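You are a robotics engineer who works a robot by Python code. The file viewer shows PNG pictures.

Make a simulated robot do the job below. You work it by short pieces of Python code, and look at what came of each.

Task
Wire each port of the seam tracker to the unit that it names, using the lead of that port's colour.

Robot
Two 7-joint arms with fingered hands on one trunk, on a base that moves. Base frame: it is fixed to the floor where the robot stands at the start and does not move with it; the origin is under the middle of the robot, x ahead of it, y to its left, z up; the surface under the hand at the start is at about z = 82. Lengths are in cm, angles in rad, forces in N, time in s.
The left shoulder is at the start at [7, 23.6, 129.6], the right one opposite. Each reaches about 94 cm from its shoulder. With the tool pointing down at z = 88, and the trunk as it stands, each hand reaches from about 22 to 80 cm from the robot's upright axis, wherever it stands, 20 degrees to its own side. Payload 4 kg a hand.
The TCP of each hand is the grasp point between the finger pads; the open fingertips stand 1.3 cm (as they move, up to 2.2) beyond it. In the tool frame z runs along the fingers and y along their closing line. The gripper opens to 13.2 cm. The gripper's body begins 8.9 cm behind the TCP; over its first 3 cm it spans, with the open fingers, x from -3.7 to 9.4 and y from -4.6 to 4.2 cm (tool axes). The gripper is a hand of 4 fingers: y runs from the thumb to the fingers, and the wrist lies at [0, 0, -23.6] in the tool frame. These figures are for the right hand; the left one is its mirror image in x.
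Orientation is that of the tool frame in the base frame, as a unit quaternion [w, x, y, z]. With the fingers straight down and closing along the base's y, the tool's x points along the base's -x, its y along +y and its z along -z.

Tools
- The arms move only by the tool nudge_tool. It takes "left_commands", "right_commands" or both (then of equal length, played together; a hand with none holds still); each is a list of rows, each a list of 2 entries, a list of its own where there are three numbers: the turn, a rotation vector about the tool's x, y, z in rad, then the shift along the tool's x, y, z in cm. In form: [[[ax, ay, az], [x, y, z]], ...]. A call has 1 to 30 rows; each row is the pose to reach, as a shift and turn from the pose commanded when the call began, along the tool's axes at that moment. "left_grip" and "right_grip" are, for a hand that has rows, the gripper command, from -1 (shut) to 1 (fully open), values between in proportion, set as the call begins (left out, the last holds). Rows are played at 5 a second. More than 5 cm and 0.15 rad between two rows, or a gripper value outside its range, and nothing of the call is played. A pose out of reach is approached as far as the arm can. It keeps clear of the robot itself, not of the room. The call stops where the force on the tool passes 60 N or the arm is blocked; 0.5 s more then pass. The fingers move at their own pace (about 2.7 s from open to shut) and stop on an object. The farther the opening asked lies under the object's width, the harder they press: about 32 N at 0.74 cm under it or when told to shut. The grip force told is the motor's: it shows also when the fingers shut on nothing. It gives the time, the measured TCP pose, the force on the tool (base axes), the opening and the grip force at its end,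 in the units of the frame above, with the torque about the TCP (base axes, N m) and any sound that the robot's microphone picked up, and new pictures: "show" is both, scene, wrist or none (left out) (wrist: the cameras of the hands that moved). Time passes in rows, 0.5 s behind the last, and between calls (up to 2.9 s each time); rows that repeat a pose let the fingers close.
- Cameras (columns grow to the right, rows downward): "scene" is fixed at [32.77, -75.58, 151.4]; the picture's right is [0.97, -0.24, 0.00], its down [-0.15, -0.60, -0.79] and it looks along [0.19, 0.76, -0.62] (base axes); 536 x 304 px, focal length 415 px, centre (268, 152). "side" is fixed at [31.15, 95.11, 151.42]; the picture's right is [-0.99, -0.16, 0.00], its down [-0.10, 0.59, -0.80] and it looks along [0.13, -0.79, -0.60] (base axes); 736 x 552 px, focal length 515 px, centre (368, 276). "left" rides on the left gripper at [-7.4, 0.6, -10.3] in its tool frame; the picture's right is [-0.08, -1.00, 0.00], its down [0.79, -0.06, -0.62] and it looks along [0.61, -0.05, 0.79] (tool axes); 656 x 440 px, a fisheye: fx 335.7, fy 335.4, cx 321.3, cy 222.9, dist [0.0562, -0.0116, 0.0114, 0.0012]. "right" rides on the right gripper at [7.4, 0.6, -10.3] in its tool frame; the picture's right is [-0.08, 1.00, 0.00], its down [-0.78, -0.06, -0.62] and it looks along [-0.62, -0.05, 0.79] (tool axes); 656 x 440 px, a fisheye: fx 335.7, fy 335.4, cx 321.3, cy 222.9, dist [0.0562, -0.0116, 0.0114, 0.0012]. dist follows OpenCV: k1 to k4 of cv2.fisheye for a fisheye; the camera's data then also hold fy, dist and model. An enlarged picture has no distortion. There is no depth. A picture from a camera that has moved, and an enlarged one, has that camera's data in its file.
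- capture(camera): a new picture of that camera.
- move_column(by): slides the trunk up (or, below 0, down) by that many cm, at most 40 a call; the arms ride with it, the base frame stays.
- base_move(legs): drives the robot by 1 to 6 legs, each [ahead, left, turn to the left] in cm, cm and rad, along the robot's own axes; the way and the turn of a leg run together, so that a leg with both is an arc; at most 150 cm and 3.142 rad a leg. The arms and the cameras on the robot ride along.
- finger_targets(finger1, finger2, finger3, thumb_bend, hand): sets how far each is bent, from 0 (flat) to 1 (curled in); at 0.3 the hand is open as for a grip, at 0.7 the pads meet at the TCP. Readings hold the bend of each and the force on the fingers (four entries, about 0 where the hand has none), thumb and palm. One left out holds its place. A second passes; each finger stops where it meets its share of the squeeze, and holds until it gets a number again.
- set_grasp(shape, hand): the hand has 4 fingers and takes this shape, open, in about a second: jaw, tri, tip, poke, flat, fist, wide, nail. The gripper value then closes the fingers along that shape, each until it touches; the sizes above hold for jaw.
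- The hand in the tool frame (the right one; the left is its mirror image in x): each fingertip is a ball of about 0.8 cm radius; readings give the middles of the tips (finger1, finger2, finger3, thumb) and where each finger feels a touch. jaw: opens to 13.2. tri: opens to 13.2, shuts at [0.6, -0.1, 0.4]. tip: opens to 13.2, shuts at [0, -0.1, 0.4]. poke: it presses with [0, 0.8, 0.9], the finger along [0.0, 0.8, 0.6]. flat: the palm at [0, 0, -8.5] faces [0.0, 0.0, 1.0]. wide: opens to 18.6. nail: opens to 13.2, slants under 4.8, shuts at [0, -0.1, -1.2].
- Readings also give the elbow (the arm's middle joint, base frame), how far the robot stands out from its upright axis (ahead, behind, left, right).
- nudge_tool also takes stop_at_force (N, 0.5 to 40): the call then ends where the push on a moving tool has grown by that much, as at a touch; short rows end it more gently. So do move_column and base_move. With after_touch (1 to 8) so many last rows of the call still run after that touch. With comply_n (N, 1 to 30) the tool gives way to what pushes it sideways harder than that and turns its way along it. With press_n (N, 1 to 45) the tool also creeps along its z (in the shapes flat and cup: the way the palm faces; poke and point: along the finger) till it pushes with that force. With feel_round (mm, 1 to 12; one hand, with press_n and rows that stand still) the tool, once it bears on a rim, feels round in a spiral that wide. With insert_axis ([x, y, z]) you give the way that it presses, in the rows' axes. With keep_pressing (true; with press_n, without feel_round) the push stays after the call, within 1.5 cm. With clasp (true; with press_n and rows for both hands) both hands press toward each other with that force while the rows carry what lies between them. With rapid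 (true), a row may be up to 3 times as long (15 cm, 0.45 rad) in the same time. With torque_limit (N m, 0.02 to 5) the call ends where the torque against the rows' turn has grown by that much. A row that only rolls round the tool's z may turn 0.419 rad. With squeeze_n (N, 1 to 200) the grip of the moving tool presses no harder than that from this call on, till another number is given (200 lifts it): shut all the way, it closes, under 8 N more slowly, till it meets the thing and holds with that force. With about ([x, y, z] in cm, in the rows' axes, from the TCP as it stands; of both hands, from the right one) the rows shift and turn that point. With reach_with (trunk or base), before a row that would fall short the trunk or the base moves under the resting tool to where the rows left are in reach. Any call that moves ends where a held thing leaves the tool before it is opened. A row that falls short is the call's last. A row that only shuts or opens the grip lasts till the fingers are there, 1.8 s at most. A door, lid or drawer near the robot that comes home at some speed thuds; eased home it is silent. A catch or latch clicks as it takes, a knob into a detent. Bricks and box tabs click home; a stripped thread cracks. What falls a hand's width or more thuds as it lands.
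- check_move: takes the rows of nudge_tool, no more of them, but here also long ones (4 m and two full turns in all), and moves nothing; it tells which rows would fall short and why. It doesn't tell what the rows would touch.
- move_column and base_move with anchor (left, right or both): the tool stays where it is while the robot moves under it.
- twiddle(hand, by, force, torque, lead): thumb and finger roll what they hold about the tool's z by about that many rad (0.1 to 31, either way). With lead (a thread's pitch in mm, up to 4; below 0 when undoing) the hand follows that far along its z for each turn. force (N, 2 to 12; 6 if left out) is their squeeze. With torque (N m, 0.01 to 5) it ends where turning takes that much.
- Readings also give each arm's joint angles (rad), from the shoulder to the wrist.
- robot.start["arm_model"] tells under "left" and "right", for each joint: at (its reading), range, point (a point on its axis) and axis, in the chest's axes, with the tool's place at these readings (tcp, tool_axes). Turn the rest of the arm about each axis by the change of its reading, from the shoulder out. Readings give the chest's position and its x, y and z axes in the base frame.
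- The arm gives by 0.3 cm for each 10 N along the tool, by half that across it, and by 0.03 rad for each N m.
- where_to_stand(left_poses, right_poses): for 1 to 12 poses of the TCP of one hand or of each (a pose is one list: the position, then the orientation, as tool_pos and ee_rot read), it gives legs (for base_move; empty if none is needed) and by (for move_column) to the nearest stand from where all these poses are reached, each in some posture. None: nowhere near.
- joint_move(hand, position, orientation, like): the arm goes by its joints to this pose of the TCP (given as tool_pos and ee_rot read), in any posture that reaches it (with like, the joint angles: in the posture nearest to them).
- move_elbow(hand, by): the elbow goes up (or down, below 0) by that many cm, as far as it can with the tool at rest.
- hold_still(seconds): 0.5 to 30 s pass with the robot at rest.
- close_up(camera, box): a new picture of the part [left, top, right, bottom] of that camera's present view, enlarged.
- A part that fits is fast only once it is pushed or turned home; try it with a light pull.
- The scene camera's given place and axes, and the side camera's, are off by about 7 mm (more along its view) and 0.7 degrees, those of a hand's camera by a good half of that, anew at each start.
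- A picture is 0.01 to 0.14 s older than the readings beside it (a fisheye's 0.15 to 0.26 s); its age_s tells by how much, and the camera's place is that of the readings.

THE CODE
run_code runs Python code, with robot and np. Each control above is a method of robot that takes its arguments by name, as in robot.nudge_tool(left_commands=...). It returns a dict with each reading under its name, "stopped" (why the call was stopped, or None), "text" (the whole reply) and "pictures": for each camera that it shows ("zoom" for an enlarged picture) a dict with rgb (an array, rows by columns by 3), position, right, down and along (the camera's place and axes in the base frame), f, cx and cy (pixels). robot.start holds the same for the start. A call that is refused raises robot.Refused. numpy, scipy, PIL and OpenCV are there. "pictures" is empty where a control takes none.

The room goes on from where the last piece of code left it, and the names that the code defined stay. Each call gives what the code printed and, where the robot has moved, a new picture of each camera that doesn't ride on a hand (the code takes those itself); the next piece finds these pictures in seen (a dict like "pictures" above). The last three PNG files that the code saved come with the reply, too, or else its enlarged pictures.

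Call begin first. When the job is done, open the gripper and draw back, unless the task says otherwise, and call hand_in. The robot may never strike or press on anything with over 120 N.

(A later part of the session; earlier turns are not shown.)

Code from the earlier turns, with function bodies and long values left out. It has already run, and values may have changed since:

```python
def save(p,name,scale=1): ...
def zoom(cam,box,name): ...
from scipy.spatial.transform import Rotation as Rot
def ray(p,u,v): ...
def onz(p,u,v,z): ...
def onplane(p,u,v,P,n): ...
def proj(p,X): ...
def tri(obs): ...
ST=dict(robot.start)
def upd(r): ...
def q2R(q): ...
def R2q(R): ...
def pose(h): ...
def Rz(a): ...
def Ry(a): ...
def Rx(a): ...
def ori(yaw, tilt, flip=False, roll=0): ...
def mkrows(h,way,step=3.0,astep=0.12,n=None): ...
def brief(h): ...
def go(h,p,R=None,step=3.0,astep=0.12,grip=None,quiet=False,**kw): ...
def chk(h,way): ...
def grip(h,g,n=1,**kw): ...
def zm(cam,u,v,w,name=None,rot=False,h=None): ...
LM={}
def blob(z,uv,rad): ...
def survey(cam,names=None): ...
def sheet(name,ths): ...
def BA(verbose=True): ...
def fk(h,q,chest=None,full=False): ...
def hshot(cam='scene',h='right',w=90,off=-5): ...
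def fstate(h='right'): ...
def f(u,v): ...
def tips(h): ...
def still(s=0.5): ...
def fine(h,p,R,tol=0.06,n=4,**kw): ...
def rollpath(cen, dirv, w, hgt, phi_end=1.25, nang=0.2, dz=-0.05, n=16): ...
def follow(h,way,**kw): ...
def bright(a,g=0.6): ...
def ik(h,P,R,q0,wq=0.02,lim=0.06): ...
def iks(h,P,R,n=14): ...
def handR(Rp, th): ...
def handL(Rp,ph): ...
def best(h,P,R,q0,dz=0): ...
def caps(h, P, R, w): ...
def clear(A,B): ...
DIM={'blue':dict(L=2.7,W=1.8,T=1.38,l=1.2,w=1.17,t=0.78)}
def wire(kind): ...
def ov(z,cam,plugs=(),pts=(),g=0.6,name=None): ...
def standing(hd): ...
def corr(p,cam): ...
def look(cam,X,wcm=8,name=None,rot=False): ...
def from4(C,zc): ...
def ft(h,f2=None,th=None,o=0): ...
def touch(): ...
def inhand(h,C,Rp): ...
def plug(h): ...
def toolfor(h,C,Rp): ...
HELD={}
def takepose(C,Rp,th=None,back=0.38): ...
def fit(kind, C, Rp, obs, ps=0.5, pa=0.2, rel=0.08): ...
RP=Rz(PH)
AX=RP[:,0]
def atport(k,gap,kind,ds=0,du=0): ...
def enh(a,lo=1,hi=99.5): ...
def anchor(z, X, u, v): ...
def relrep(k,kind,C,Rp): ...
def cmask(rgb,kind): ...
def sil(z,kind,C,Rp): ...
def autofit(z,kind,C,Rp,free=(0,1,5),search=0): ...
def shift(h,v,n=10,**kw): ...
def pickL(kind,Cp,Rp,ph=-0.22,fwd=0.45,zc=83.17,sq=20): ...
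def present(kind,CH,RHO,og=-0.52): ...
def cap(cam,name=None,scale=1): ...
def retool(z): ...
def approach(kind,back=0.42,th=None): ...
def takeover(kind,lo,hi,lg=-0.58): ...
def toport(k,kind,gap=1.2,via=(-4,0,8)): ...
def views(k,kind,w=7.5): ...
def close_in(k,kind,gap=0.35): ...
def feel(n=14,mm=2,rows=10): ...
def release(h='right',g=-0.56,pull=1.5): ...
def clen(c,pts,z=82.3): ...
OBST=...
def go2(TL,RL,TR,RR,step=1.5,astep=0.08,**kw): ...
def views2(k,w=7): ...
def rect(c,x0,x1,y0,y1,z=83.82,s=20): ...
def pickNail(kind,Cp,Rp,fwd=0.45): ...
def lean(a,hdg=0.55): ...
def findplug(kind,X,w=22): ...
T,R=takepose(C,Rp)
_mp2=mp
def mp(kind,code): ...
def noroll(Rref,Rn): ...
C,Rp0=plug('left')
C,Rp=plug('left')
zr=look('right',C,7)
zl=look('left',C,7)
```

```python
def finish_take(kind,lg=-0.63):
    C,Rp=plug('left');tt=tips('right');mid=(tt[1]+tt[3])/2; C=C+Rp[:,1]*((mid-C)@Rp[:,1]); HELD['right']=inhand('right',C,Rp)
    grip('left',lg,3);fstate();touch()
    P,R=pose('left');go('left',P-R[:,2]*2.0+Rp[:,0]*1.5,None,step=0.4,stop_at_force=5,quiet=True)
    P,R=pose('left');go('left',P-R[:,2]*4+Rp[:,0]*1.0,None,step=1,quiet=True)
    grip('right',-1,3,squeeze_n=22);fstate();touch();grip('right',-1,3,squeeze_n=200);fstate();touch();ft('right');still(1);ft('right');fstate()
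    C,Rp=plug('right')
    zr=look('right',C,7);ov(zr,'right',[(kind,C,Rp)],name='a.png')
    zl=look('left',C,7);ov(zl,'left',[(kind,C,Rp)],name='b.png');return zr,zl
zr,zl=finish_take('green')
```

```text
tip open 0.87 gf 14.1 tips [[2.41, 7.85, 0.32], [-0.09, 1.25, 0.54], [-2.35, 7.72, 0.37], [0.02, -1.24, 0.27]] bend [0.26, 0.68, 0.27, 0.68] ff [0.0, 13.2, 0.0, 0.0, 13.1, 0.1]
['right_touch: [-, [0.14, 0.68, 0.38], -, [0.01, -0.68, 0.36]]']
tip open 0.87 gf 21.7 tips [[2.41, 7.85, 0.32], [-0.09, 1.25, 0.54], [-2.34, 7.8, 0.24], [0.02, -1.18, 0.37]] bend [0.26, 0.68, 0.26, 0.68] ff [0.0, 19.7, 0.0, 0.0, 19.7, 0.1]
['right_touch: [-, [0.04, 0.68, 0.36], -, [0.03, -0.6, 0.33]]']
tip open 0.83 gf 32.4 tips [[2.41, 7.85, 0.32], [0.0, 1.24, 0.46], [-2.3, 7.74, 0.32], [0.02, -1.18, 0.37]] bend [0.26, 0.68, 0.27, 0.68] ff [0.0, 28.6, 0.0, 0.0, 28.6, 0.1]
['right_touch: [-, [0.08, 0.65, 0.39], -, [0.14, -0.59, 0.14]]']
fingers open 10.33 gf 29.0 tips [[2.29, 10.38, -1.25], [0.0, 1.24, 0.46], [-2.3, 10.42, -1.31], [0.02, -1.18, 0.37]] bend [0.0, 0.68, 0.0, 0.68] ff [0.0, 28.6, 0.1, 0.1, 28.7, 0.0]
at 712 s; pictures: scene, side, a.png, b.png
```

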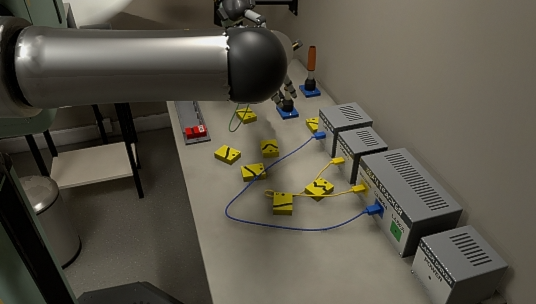

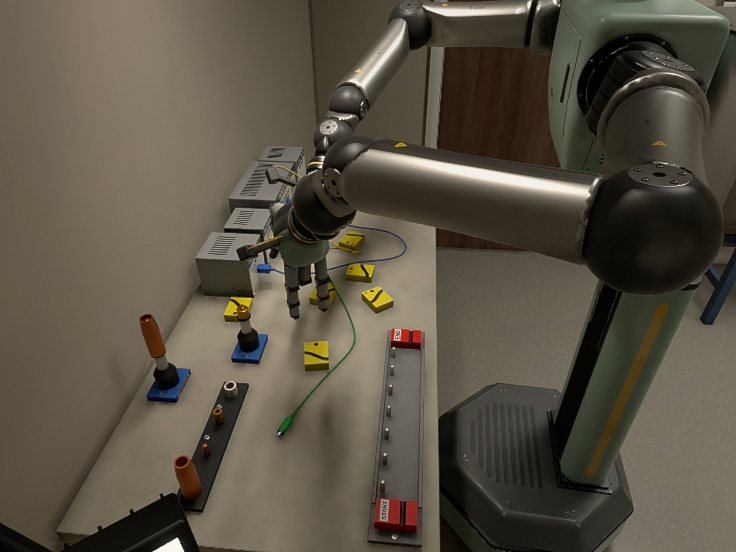

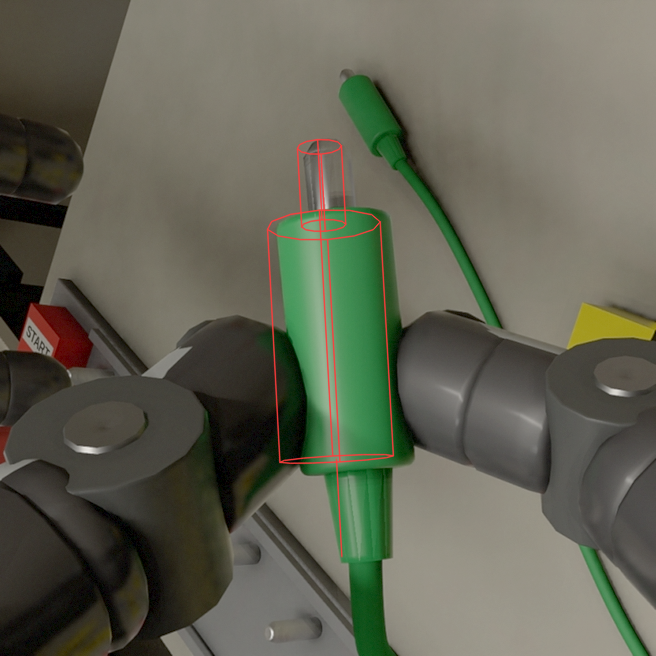

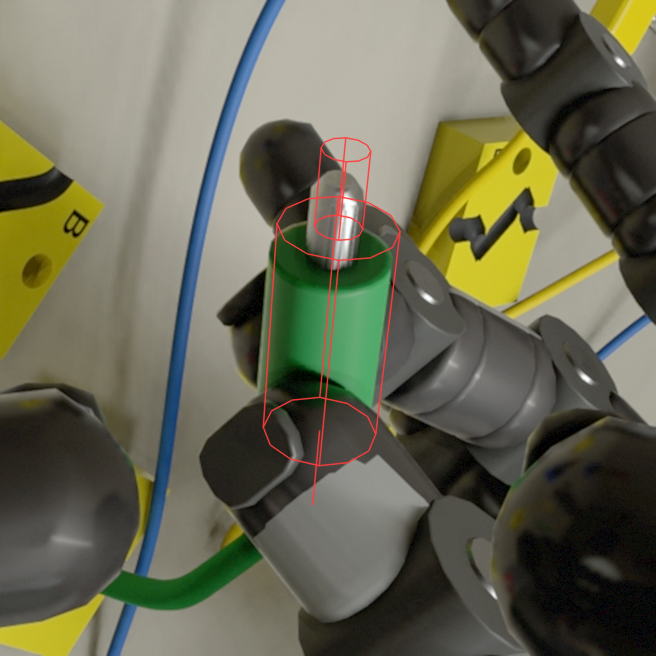

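```python
def rframe(Rn):
    a=Rn[:,0];s=-pose('right')[1][:,1];s=s-a*(s@a);s/=np.linalg.norm(s);return np.c_[a,s,np.cross(a,s)]
C,Rp0=plug('right')
C,Rp=fit('green',C,Rp0,[(zr,[(('r',0,0),358,467),(('r',1,0),301,471),(('r',-1,0),415,461),(('n',0,0),327,161),(('e',0,0),367,560),(('f',-1,0),389,221),(('f',1,0),276,231)]),
 (zl,[(('f',0,0),331,256),(('f',0,-1),270,252),(('f',0,1),393,260),(('n',0,0),337,194)])],rel=0.1)
Rp=rframe(Rp);HELD['right']=inhand('right',C,Rp);print(HELD['right'])
zd=look('side',[53.5,45.5,82.7],9);Cp,Rp=autofit(zd,'green',np.array([53.5,45.5,82.64]),standing(1.15),search=2);ov(zd,'side',[('green',Cp,Rp)],name='b.png')
R0=handL(Rp,0);print(clear(caps('left',Cp+[0,0,-0.9],R0,4.5),OBST))
P,_=pose('left');go('left',P+[-3,8,0],None,step=1.5)
go('left',Cp+[0,0,17],R0,step=2,grip=-0.65);go('left',Cp+Rp[:,0]*0.5+[0,0,2.5],R0,step=1.2,stop_at_force=6);still();fstate('left')
zl=look('left',Cp,7);Cp,Rp=autofit(zl,'green',Cp,Rp,search=0.8);ov(zl,'left',[('green',Cp,Rp)],name='a.png');print(tips('left'))
zd=look('side',Cp+[3,0,2],18,'c.png')
```

```text
shift(a,s,u) [-0.075 -0.178  0.116] turn [ 0.047 -0.033  0.046] off [-0.344  0.036 -0.038] rms 0.031
(array([0.557, 0.185, 0.493]), array([[ 0.79 , -0.033,  0.613],
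       [-0.041, -0.999,  0.   ],
       [ 0.612, -0.025, -0.79 ]]))
autofit [53.11  45.595 82.64 ] heading 1.294 score 0.94
[(3.57, 't2', 'brass'), (3.72, 't1', 'brass'), (4.22, 't2', 'white')]
left pos [52.96, 37.06, 104.78] q [0.128, -0.317, 0.87, -0.356] F [0.8, -0.3, -0.5] open 2.36 gf 0.1 stop None t 713.7
left pos [53.16, 45.44, 99.59] q [0.001, -0.604, 0.797, -0.001] F [0.2, 0.2, 0.4] open 2.36 gf 0.0 stop None t 715.9
left pos [53.18, 46.28, 85.11] q [0.0, -0.604, 0.797, -0.001] F [-0.1, 0.4, 0.5] open 2.36 gf 0.1 stop None t 722.2
nail open 2.36 gf 0.1 tips [[-2.27, 9.81, -0.82], [-0.05, 1.92, -1.09], [2.25, 10.21, -1.15], [0.01, -2.12, -1.27]] bend [0.05, 0.68, 0.01, 0.52] ff [0.0, 0.0, 0.1, 0.1, 0.1, 0.0]
autofit [53.108 45.668 82.64 ] heading 1.298 score 0.94
[[44.298 51.159 85.892]
 [51.294 46.889 86.177]
 [42.691 46.916 86.226]
 [55.167 45.739 86.363]]
at 723 s; pictures: scene, side, b.png, a.png, c.png
```

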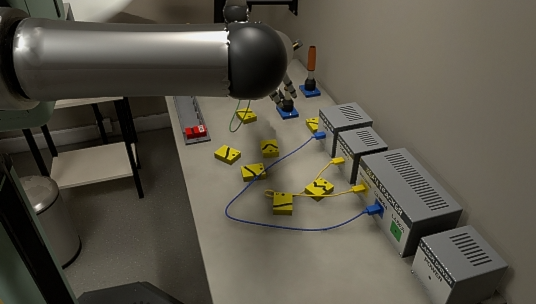

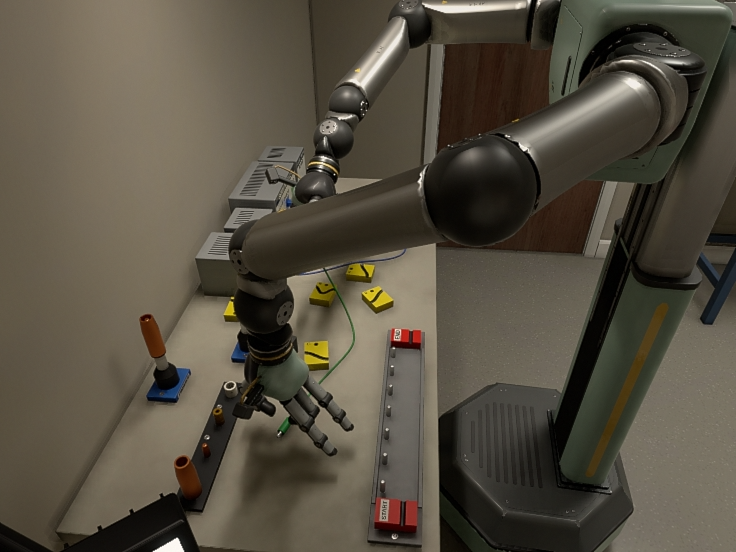

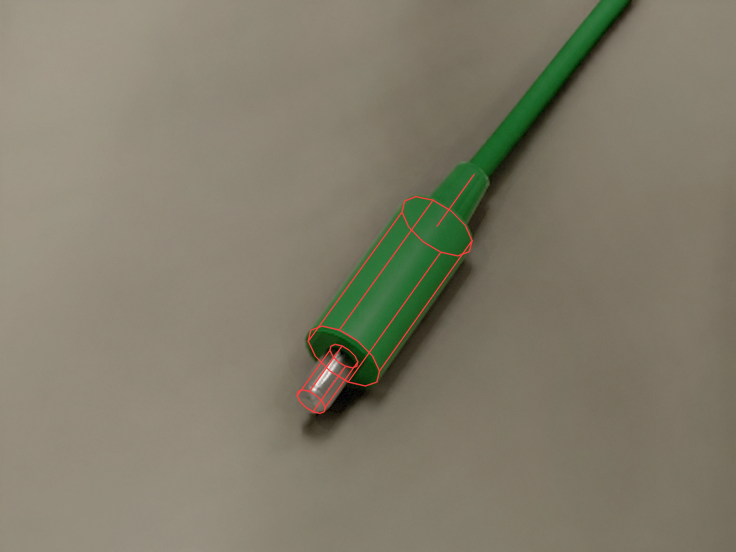

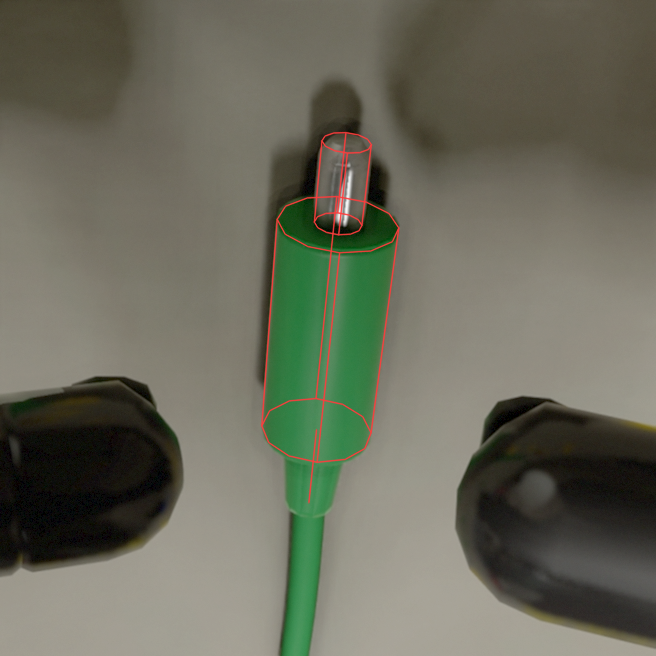

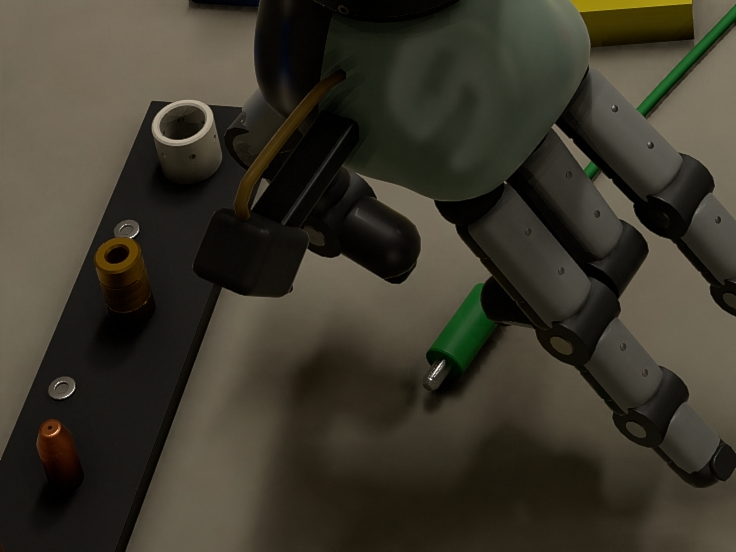

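```python
zl=pickNail('green',Cp,Rp,fwd=0.45)
assert ST['left_finger forces'][1]>2
grip('left',-1,3,squeeze_n=14);ft('left');still(1);ft('left');fstate('left');touch()
C,R=plug('left');zl=look('left',C,7);ov(zl,'left',[('green',C,R)],name='b.png')
T,R=toolfor('right',atport('laser',0.5,'green'),RP)
print(chk('right',[toolfor('right',np.array([54,0,106.]),Rz(0.3)),(T+[-5,0,9],R),(T,R),(T+AX*1.8,R)]))
```

```text
left pos [53.28, 46.08, 83.4] q [0.0, -0.605, 0.796, 0.002] F [0.1, 0.1, -0.7] open 2.36 gf 0.1 stop None t 724.7
left pos [53.06, 46.15, 82.13] q [0.0, -0.604, 0.797, 0.002] F [-0.5, 0.3, -0.2] open 2.36 gf 0.1 stop None t 726.0
left pos [53.06, 46.17, 81.66] q [0.0, -0.605, 0.796, 0.002] F [0.3, 0.3, 2.0] open 2.36 gf 0.0 stop None t 728.2
nail open 2.36 gf 0.0 tips [[-2.33, 10.1, -1.06], [-0.05, 1.92, -1.09], [2.25, 10.21, -1.15], [-0.02, -2.12, -1.36]] bend [0.01, 0.68, 0.01, 0.52] ff [0.0, 1.7, 0.0, 0.0, 1.0, 0.1]
['left_touch: [-, [0.12, 1.66, -0.26], -, [0.02, -2.15, -0.36]]', 'right_touch: [-, [-0.07, 0.69, 0.42], -, [0.07, -0.65, 0.23]]']
left pos [53.0, 46.15, 81.85] q [-0.005, -0.604, 0.797, 0.008] F [-2.4, 0.3, 4.3] open 0.84 gf 5.4 stop None t 730.8
nail open 0.84 gf 5.4 tips [[-2.3, 9.48, -0.56], [-0.01, 1.12, -1.13], [2.24, 9.61, -0.56], [0.0, -1.49, -1.27]] bend [0.08, 0.73, 0.08, 0.9] ff [2.3, 3.7, 2.1, 0.0, 3.8, 0.0]
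['left_touch: [[-2.25, 9.56, 0.0], [0.05, 0.52, -1.01], [2.31, 9.58, -0.01], [0.03, -0.73, -1.12]]', 'right_touch: [-, [-0.01, 0.63, 0.41], -, [0.11, -0.64, 0.16]]']
left pos [52.91, 46.23, 85.06] q [0.0, -0.604, 0.797, 0.002] F [0.4, 0.0, 0.4] open 0.84 gf 5.2 stop None t 732.0
nail open 0.84 gf 4.9 tips [[-2.32, 9.09, -0.33], [-0.01, 1.12, -1.13], [2.26, 9.2, -0.33], [0.0, -1.49, -1.27]] bend [0.12, 0.73, 0.12, 0.9] ff [0.0, 3.6, 0.0, 0.0, 3.8, 0.1]
['left_touch: [-, [-0.06, 0.43, -1.02], -, [-0.13, -0.82, -1.11]]', 'right_touch: [-, [0.09, 0.73, 0.38], -, [0.09, -0.58, 0.2]]']
fingers open 10.52 gf 12.1 tips [[-2.3, 10.39, -1.24], [0.04, 1.04, -1.15], [2.34, 10.28, -1.36], [-0.02, -1.46, -1.37]] bend [0.0, 0.74, 0.0, 0.89] ff [0.1, 11.7, 0.0, 0.1, 11.9, 0.0]
['left_touch: [-, [-0.01, 0.51, -0.98], -, [-0.01, -0.85, -1.09]]', 'right_touch: [-, [-0.04, 0.72, 0.32], -, [0.21, -0.58, 0.17]]']
every row is in reach
right fingertips at the last pose, as now bent (base frame): [[71.7, -47.7, 89.2], [70.8, -38.5, 86.4], [68.1, -47.7, 86.4], [70.7, -36.1, 86.5]]
at 736 s; pictures: scene, side, a.png, b.png
```

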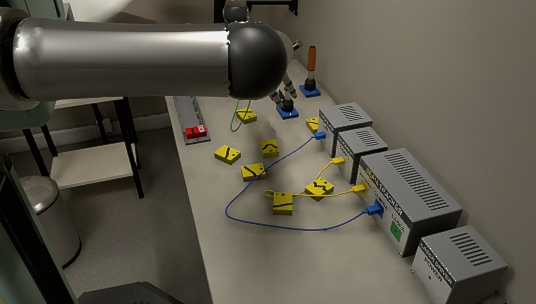

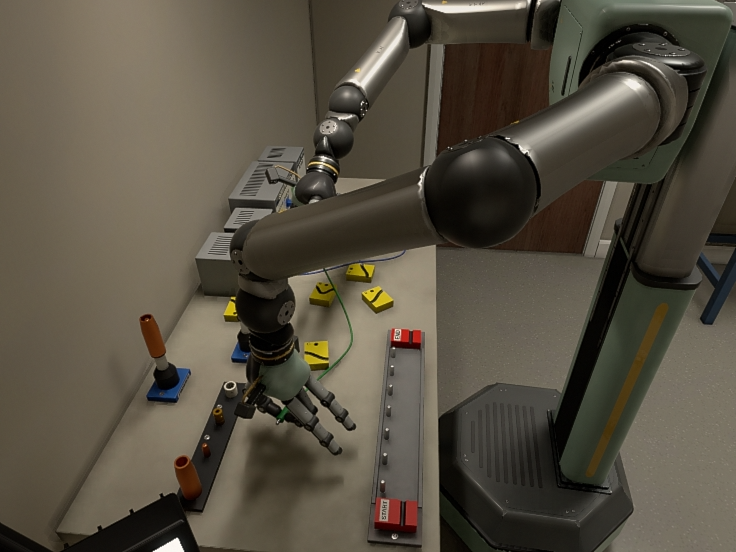

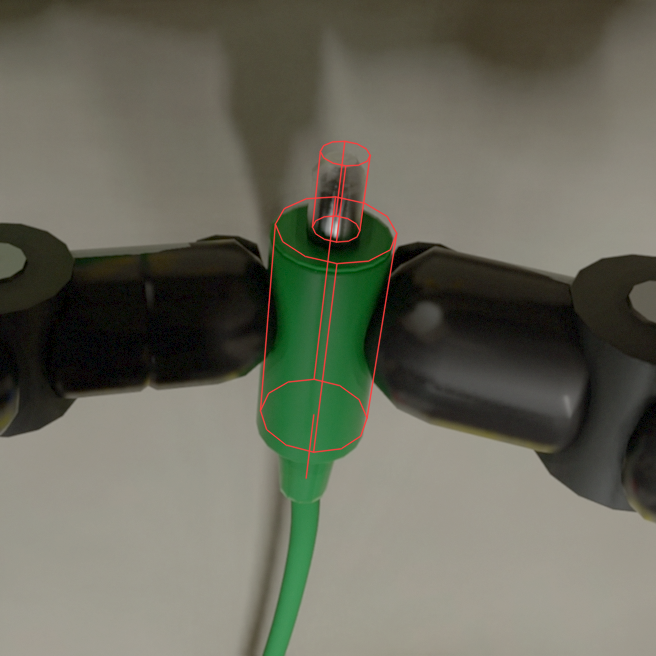

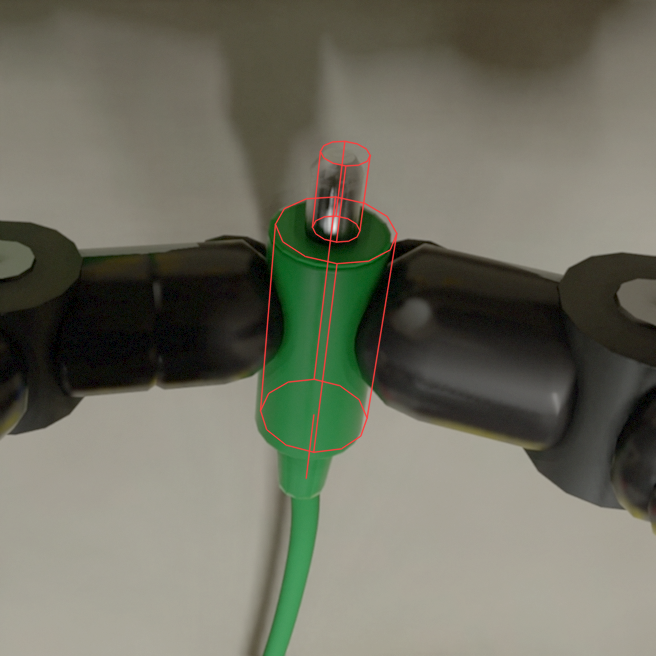

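```python
k='laser'
W=[((50,42,106),Rz(0.9)@Rx(1.2),(53,20,108),Rz(0.5)@Rx(0.5)),((50,14,108),Rz(0.5)@Rx(0.85),(54,-10,108),Rz(0.2)),((50,-9,106),Rz(0.35)@Rx(0.8),(58,-33,104),Rz(0.06)),((49,-17,100),Rz(0.3)@Rx(0.8),atport(k,1.0,'green')+[-5,0,8],RP)]
TL=[toolfor('left',np.array(a,float),b) for a,b,c,d in W];TR=[toolfor('right',np.array(c,float),d) for a,b,c,d in W]
print([clear(caps('left',*a,0.8),OBST+caps('right',*b,1.0))[0] for a,b in zip(TL,TR)])
t1,t2=chk('left',TL).split('\n')[0],chk('right',TR).split('\n')[0];print(t1,t2)
for a,b in zip(TL,TR):
    r=go2(*a,*b)
    if r['stopped']: break
still();fstate('left');fstate();print(ST['right_joint angles'],ST['right_elbow']);cap('right','a.png');
```

```text
[(17.24, 't2', 't2'), (16.28, 't2', 't2'), (16.16, 't0', 't2'), (14.42, 't2', 'wrist')]
left hand would fall short: row 3, 4 (row 3: the arm would meet the other arm; short by 21.4 cm and 0.14 rad; the last pose is in reach with the trunk moved by 10.0 cm; with reach_with the robot looks for a place from which the rows are in reach) every row is in reach
left pos [50.26, 42.23, 105.02] q [0.078, -0.427, 0.887, -0.158] F [-0.1, 0.3, -0.2] open 10.51 gf 11.5 stop None t 739.7
right pos [52.03, 19.59, 108.3] q [-0.294, 0.915, 0.129, 0.245] F [0.8, 0.3, 0.1] open 10.33 gf 28.3 stop None t 739.7
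left pos [50.62, 13.91, 107.38] q [0.086, -0.234, 0.909, -0.334] F [-0.6, 0.3, 0.4] open 10.51 gf 11.2 stop None t 744.3
right pos [53.36, -9.83, 108.01] q [-0.026, 0.943, 0.075, 0.323] F [0.1, 0.2, 0.8] open 10.33 gf 28.2 stop None t 744.3
left pos [50.44, -9.28, 105.06] q [0.063, -0.161, 0.916, -0.361] F [-0.5, -0.4, 0.2] open 10.49 gf 11.5 stop None t 748.7
right pos [57.21, -32.71, 103.83] q [-0.006, 0.946, 0.009, 0.324] F [-0.3, 0.3, 0.2] open 10.32 gf 29.0 stop None t 748.7
left pos [49.42, -17.3, 99.36] q [0.06, -0.139, 0.92, -0.361] F [0.1, -0.2, 0.7] open 10.49 gf 11.3 stop None t 751.2
right pos [63.64, -37.38, 94.58] q [-0.002, 0.946, 0.012, 0.324] F [0.4, -0.1, 0.3] open 10.32 gf 29.1 stop None t 751.2
fingers open 10.49 gf 11.7 tips [[-2.3, 10.39, -1.24], [0.04, 1.04, -1.15], [2.24, 10.37, -1.28], [-0.02, -1.46, -1.37]] bend [0.0, 0.74, 0.0, 0.89] ff [0.0, 11.5, 0.0, 0.1, 11.2, 0.0]
fingers open 10.32 gf 28.0 tips [[2.29, 10.38, -1.25], [0.0, 1.24, 0.46], [-2.3, 10.42, -1.31], [0.03, -1.12, 0.36]] bend [0.0, 0.68, 0.0, 0.68] ff [0.0, 28.7, 0.0, 0.1, 28.6, 0.1]
[1.784, 1.129, -2.199, 1.841, -0.571, -0.408, -2.615] [23.78, -53.72, 132.33]
at 752 s; pictures: scene, side, a.png
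```

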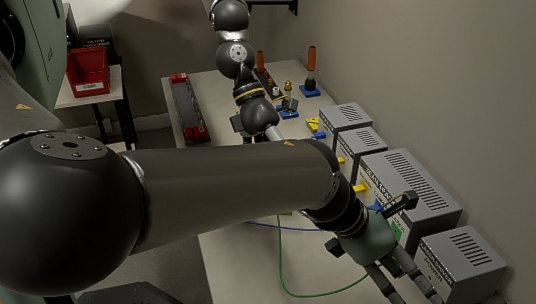

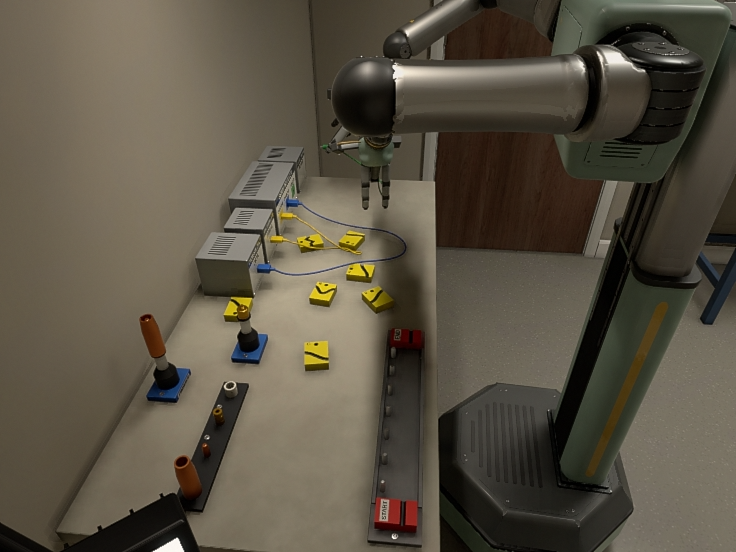

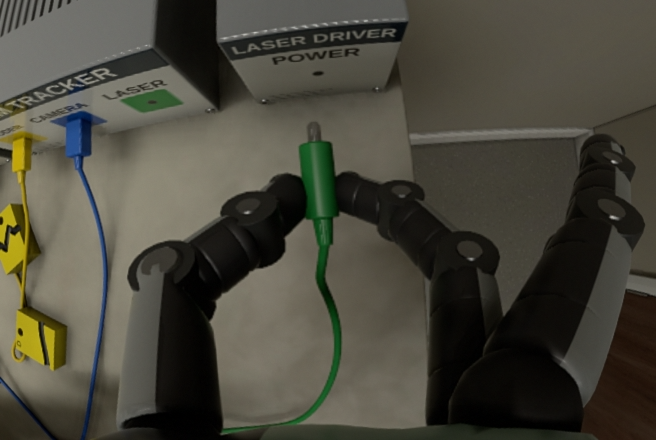

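```python
tl=toolfor('left',np.array([51,-19,98.]),Rz(0.3)@Rx(0.8));print(clear(caps('left',*tl,0.8),caps('right',*pose('right'),1.0))[0]);go('left',*tl,step=1.0)
toport(k,'green',gap=1.0,via=(-3,0,5))
zr,zd,zs=views2(k)
```

```text
(12.14, 't2', 'palm')
left pos [51.53, -19.22, 97.18] q [0.056, -0.139, 0.92, -0.363] F [-0.8, 0.1, -0.5] open 10.49 gf 11.9 stop None t 753.1
right pos [65.52, -37.27, 91.59] q [-0.003, 0.946, 0.012, 0.324] F [0.1, 0.1, 0.3] open 10.32 gf 28.6 stop None t 754.1
right pos [67.53, -37.43, 87.03] q [-0.005, 0.946, 0.009, 0.325] F [0.1, -0.3, 1.0] open 10.32 gf 28.5 stop None t 756.5
right pos [68.37, -37.51, 86.46] q [-0.003, 0.946, 0.01, 0.323] F [0.1, 0.6, -0.2] open 10.32 gf 29.0 stop None t 757.7
[1.571, 0.941, -2.199, 1.543, -0.372, -0.333, -2.653] [29.41, -50.09, 128.29]
port in [308.169 186.261] [272.145 273.798] [346.448 119.124]
at 758 s; pictures: scene, side, a.png, b.png, c.png
```

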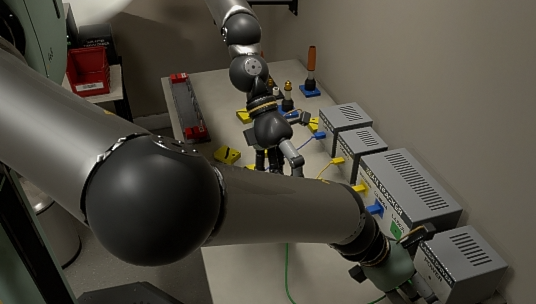

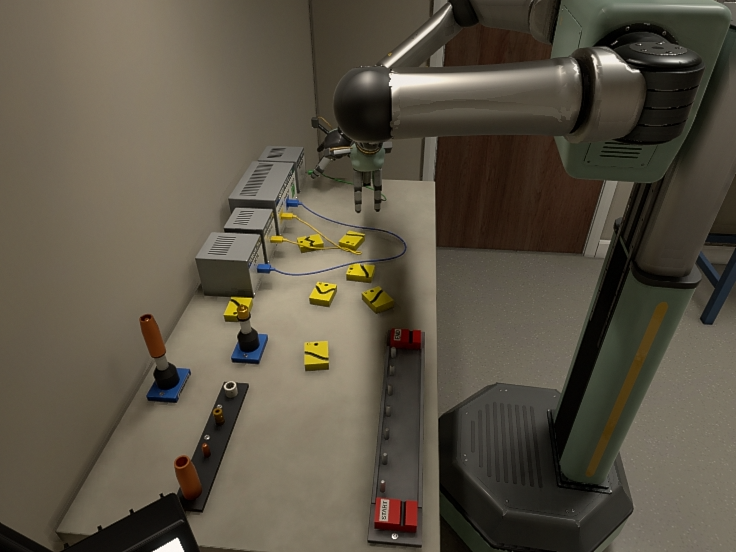

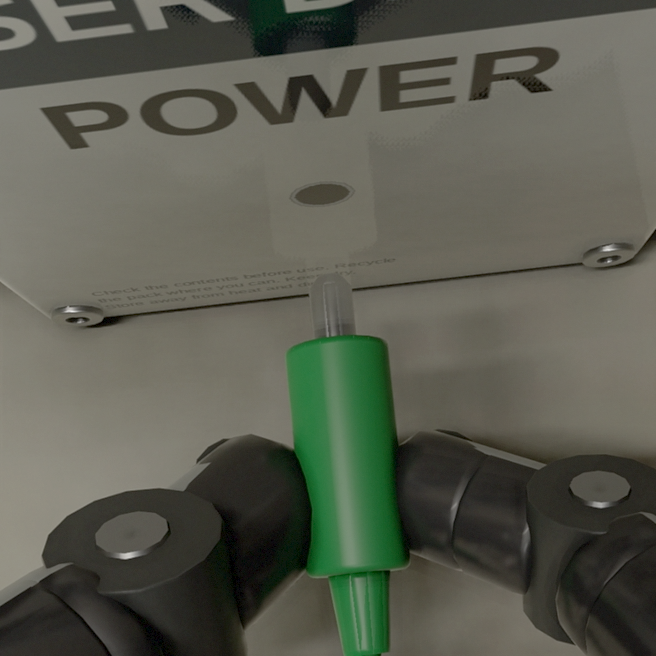

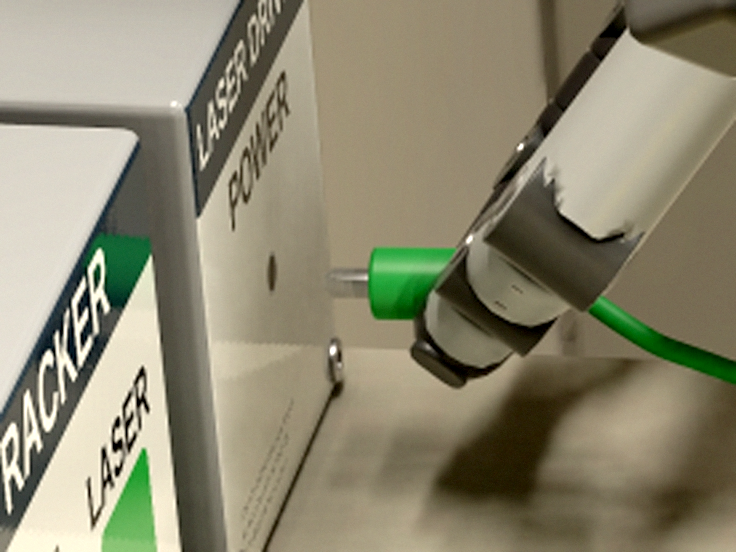

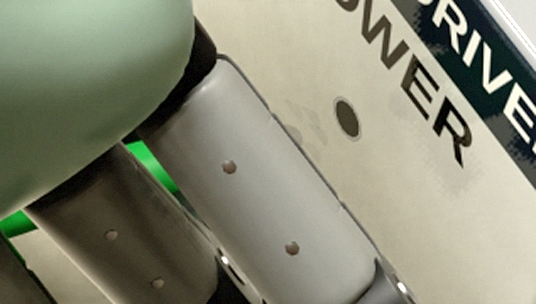

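```python
C,Rp0=plug('right')
Ar=anchor(zr,LM[k],322,194);Ad=anchor(zd,LM[k],272,273)
C,Rp=fit('green',C,Rp0,[(Ar,[(('t',0,0),330,274),(('f',1,0),287,354),(('f',-1,0),388,346),(('r',1,0),307,570),(('r',-1,0),409,561),(('e',0,0),366,651)]),
 (Ad,[(('t',0,0),328,282),(('f',0,0),373,283.5),(('t',0,0),328,282),(('f',0,0),373,283.5)])],rel=0.02,pa=0.03)
Rp=rframe(Rp);relrep(k,'green',C,Rp);HELD['right']=inhand('right',C,Rp)
ov(Ad,'side',[('green',C,Rp)],name='d.png')
C,Rp=close_in(k,'green',0.3)
zr,zd,zs=views2(k);ov(zd,'side',[('green',C,Rp)],name='c.png');
```

```text
anchor shift [0.088 0.164 0.043]
anchor shift [-0.003  0.005 -0.013]
shift(a,s,u) [ 0.126  0.142 -0.014] turn [ 0.002  0.003 -0.005] off [ 0.011  0.004 -0.003] rms 0.029
nose rel port (ahead,left,up) [-1.014  0.011 -0.116] roll,pitch(down+),yaw [-0.001  0.005 -0.007]
right pos [69.07, -37.56, 86.7] q [-0.005, 0.946, 0.015, 0.324] F [-0.3, -0.1, 0.0] open 10.31 gf 28.8 stop None t 760.8
nose rel port (ahead,left,up) [-0.316 -0.031  0.09 ] roll,pitch(down+),yaw [-0.     0.003  0.004]
port in [317.626 218.64 ] [304.145 273.798] [326.148 139.424]
at 761 s; pictures: scene, side, a.png, b.png, c.png
```

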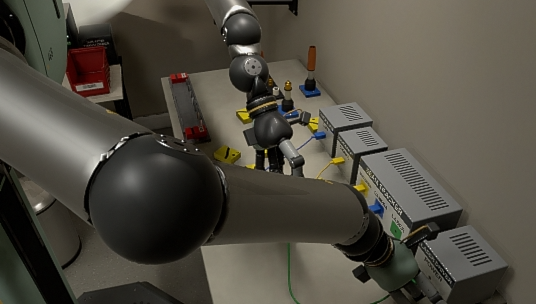

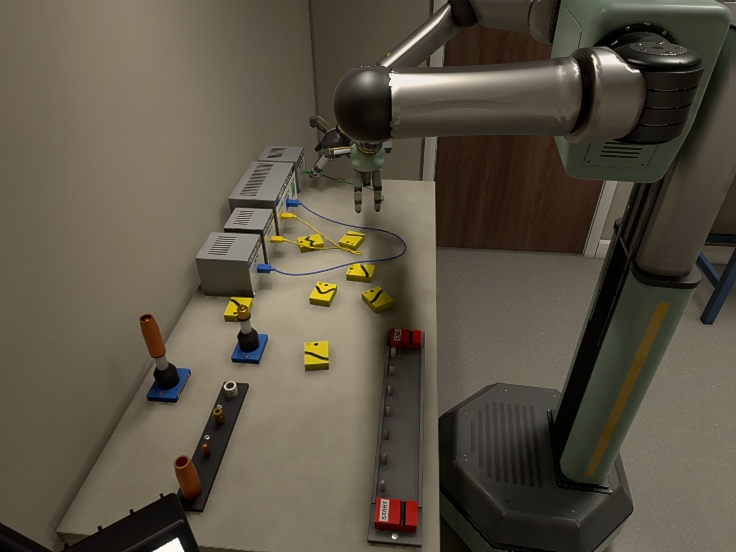

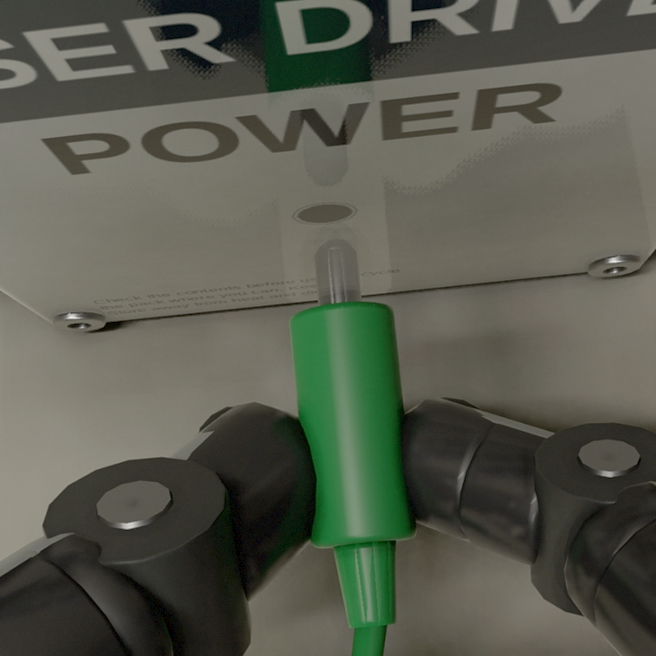

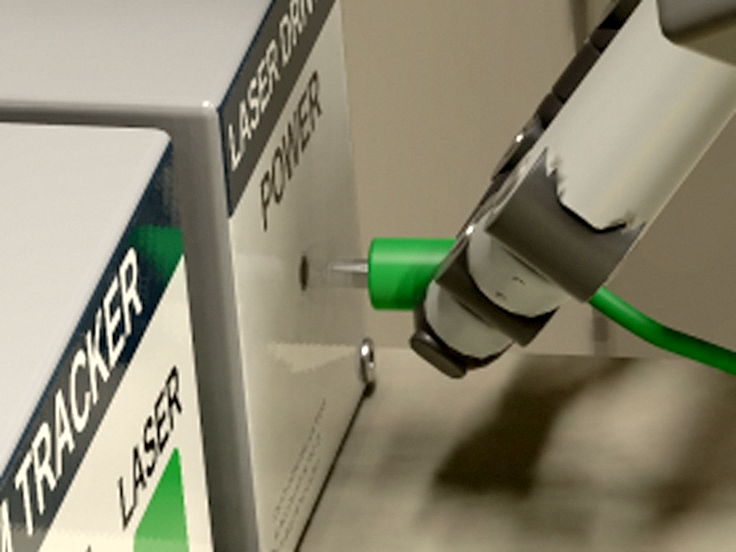

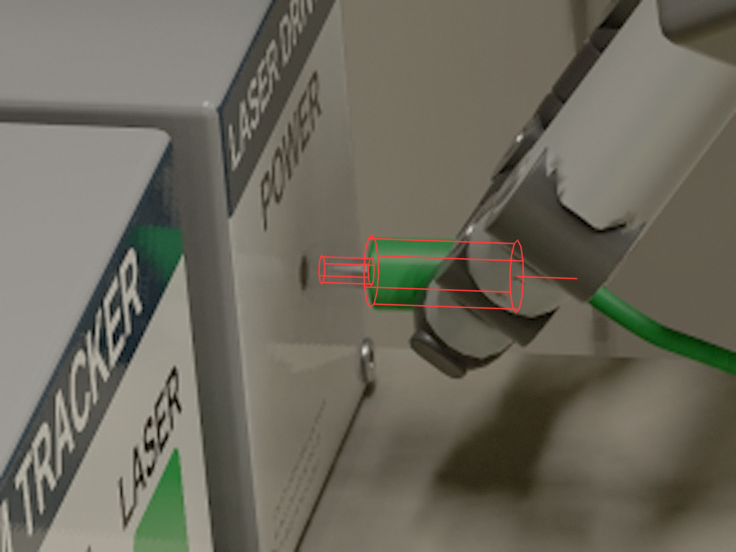

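```python
shift('right',RP[:,1]*0.1,2)
shift('right',AX*1.2,16,stop_at_force=5)
C,Rp=plug('right');relrep(k,'green',C,Rp);fstate()
zr,zd,zs=views2(k)
```

```text
right pos [69.07, -37.54, 86.66] q [-0.005, 0.946, 0.016, 0.324] F [-0.3, 0.1, 0.4] open 10.31 gf 28.3 stop None t 761.8
right pos [69.94, -37.45, 86.49] q [-0.005, 0.946, 0.016, 0.324] F [-1.0, -0.3, -0.4] open 10.31 gf 28.8 stop stopped in row 15 (right hand): the force on the tool changed by as much as was asked; the commanded pose now lies on the row's line, as far along as the tool got t 765.4
nose rel port (ahead,left,up) [ 0.548  0.01  -0.09 ] roll,pitch(down+),yaw [-0.001  0.003  0.006]
fingers open 10.31 gf 28.8 tips [[2.29, 10.38, -1.25], [0.0, 1.24, 0.46], [-2.3, 10.42, -1.31], [0.03, -1.12, 0.36]] bend [0.0, 0.68, 0.0, 0.68] ff [0.0, 28.7, 0.0, 0.0, 28.9, 0.0]
port in [320.773 245.034] [320.145 273.798] [305.848 139.424]
at 765 s; pictures: scene, side, a.png, b.png, c.png
```

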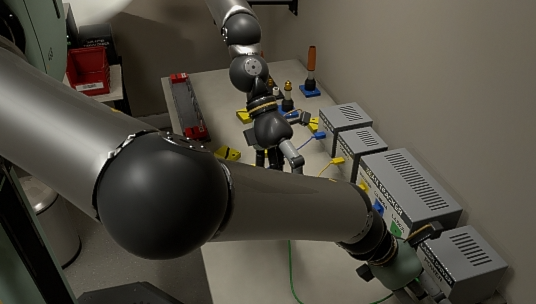

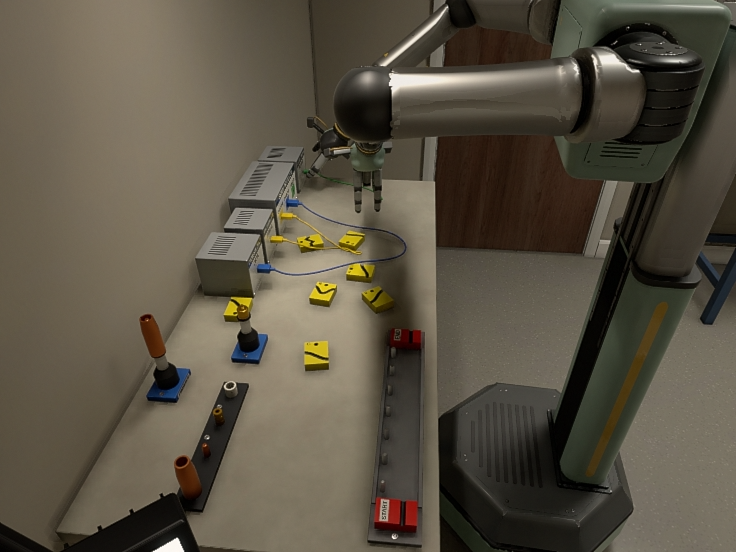

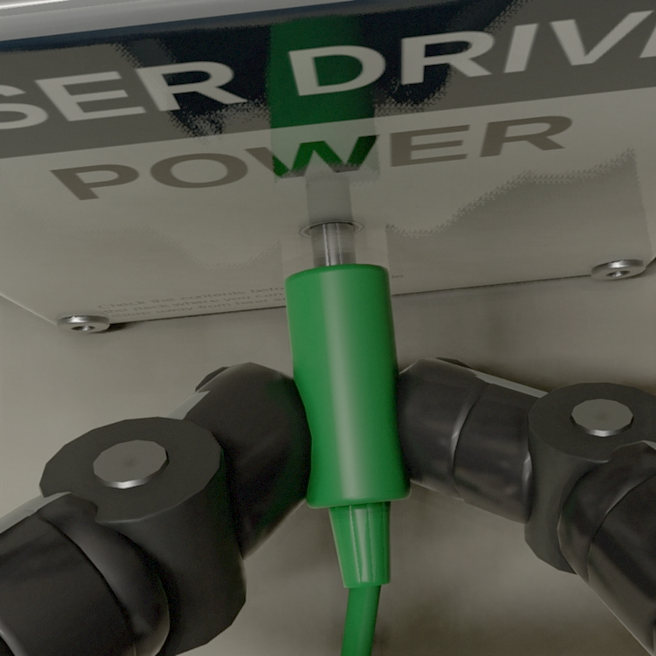

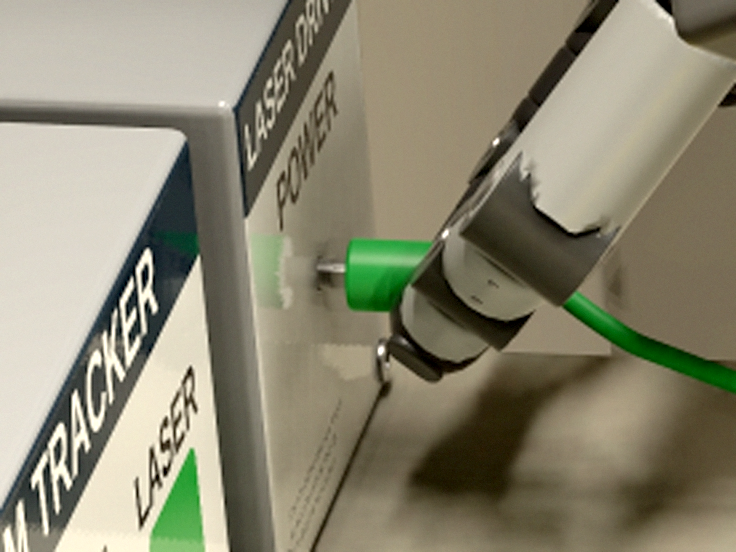

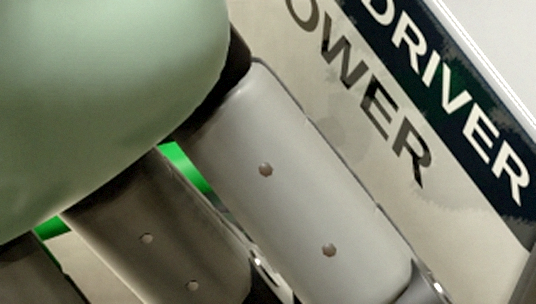

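```python
k='laser'
r=shift('right',AX*1.1,20,stop_at_force=15)
print(r['text'][:1500])
zr,zd,zs=views2(k)
```

```text
right pos [70.42, -37.48, 86.63] q [-0.005, 0.946, 0.016, 0.323] F [-9.1, -0.7, -0.3] open 10.31 gf 30.2 stop None t 769.6
['heard: snap']
clock: 769.6
left_tool_pos: [51.48, -19.22, 97.21]
left_ee_rot: [0.057, -0.138, 0.92, -0.363]
left_force: [0.3, -1.2, 0.0]
left_wrist_torque: [0.01, 0.03, -0.04]
left_opening: 10.49
left_grip_force: 11.5
left_shape: fingers
left_bend: [0.0, 0.74, 0.0, 0.89]
left_finger forces: [0.1, 11.4, 0.0, 0.1, 11.2, 0.1]
left_fingertips: [[-2.3, 10.39, -1.24], [0.04, 1.04, -1.15], [2.24, 10.37, -1.28], [-0.02, -1.46, -1.37]]
left_touch: [-, [0.0, 0.45, -0.92], -, [-0.04, -0.78, -1.01]]
left_joint angles: [1.557, 0.22, -1.881, 1.719, -0.511, -0.201, -1.452]
left_elbow: [41.63, 28.09, 128.91]
right_tool_pos: [70.42, -37.48, 86.63]
right_ee_rot: [-0.005, 0.946, 0.016, 0.323]
right_force: [-9.1, -0.7, -0.3]
right_wrist_torque: [0.0, 0.0, -0.01]
right_opening: 10.31
right_grip_force: 30.2
right_shape: fingers
right_bend: [0.0, 0.68, 0.0, 0.68]
right_finger forces: [0.0, 30.1, 0.0, 0.0, 30.8, 0.0]
right_fingertips: [[2.29, 10.38, -1.25], [0.0, 1.24, 0.46], [-2.3, 10.42, -1.31], [0.03, -1.12, 0.36]]
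right_touch: [-, [-0.01, 0.74, 0.41], -, [0.11, -0.41, 0.18]]
right_joint angles: [1.555, 0.892, -2.183, 1.457, -0.377, -0.284, -2.656]
right_elbow: [30.85, -48.96, 128.34]
right joints allow a turn about the tool's z of: [6.283, -0.524]
trunk travel left (down, up): [-78.3, 15.7]
robot x, y, heading: [-0.22, 0.04, 0.004]
stands out: [73.1, 28.8, 34.6, 57.2]
chest position: [0.3, -0.19, 130.35]
chest axes: [[1.0, 0.0001, -0.0027], [-0.0001, 1.0, 0.0015], [0.0027, -0.0015, 1.0]]
heard: snap
port in [321.064 265.868] [336.145 273.798] [295.748 139.424]
at 770 s; pictures: scene, side, a.png, b.png, c.png
```

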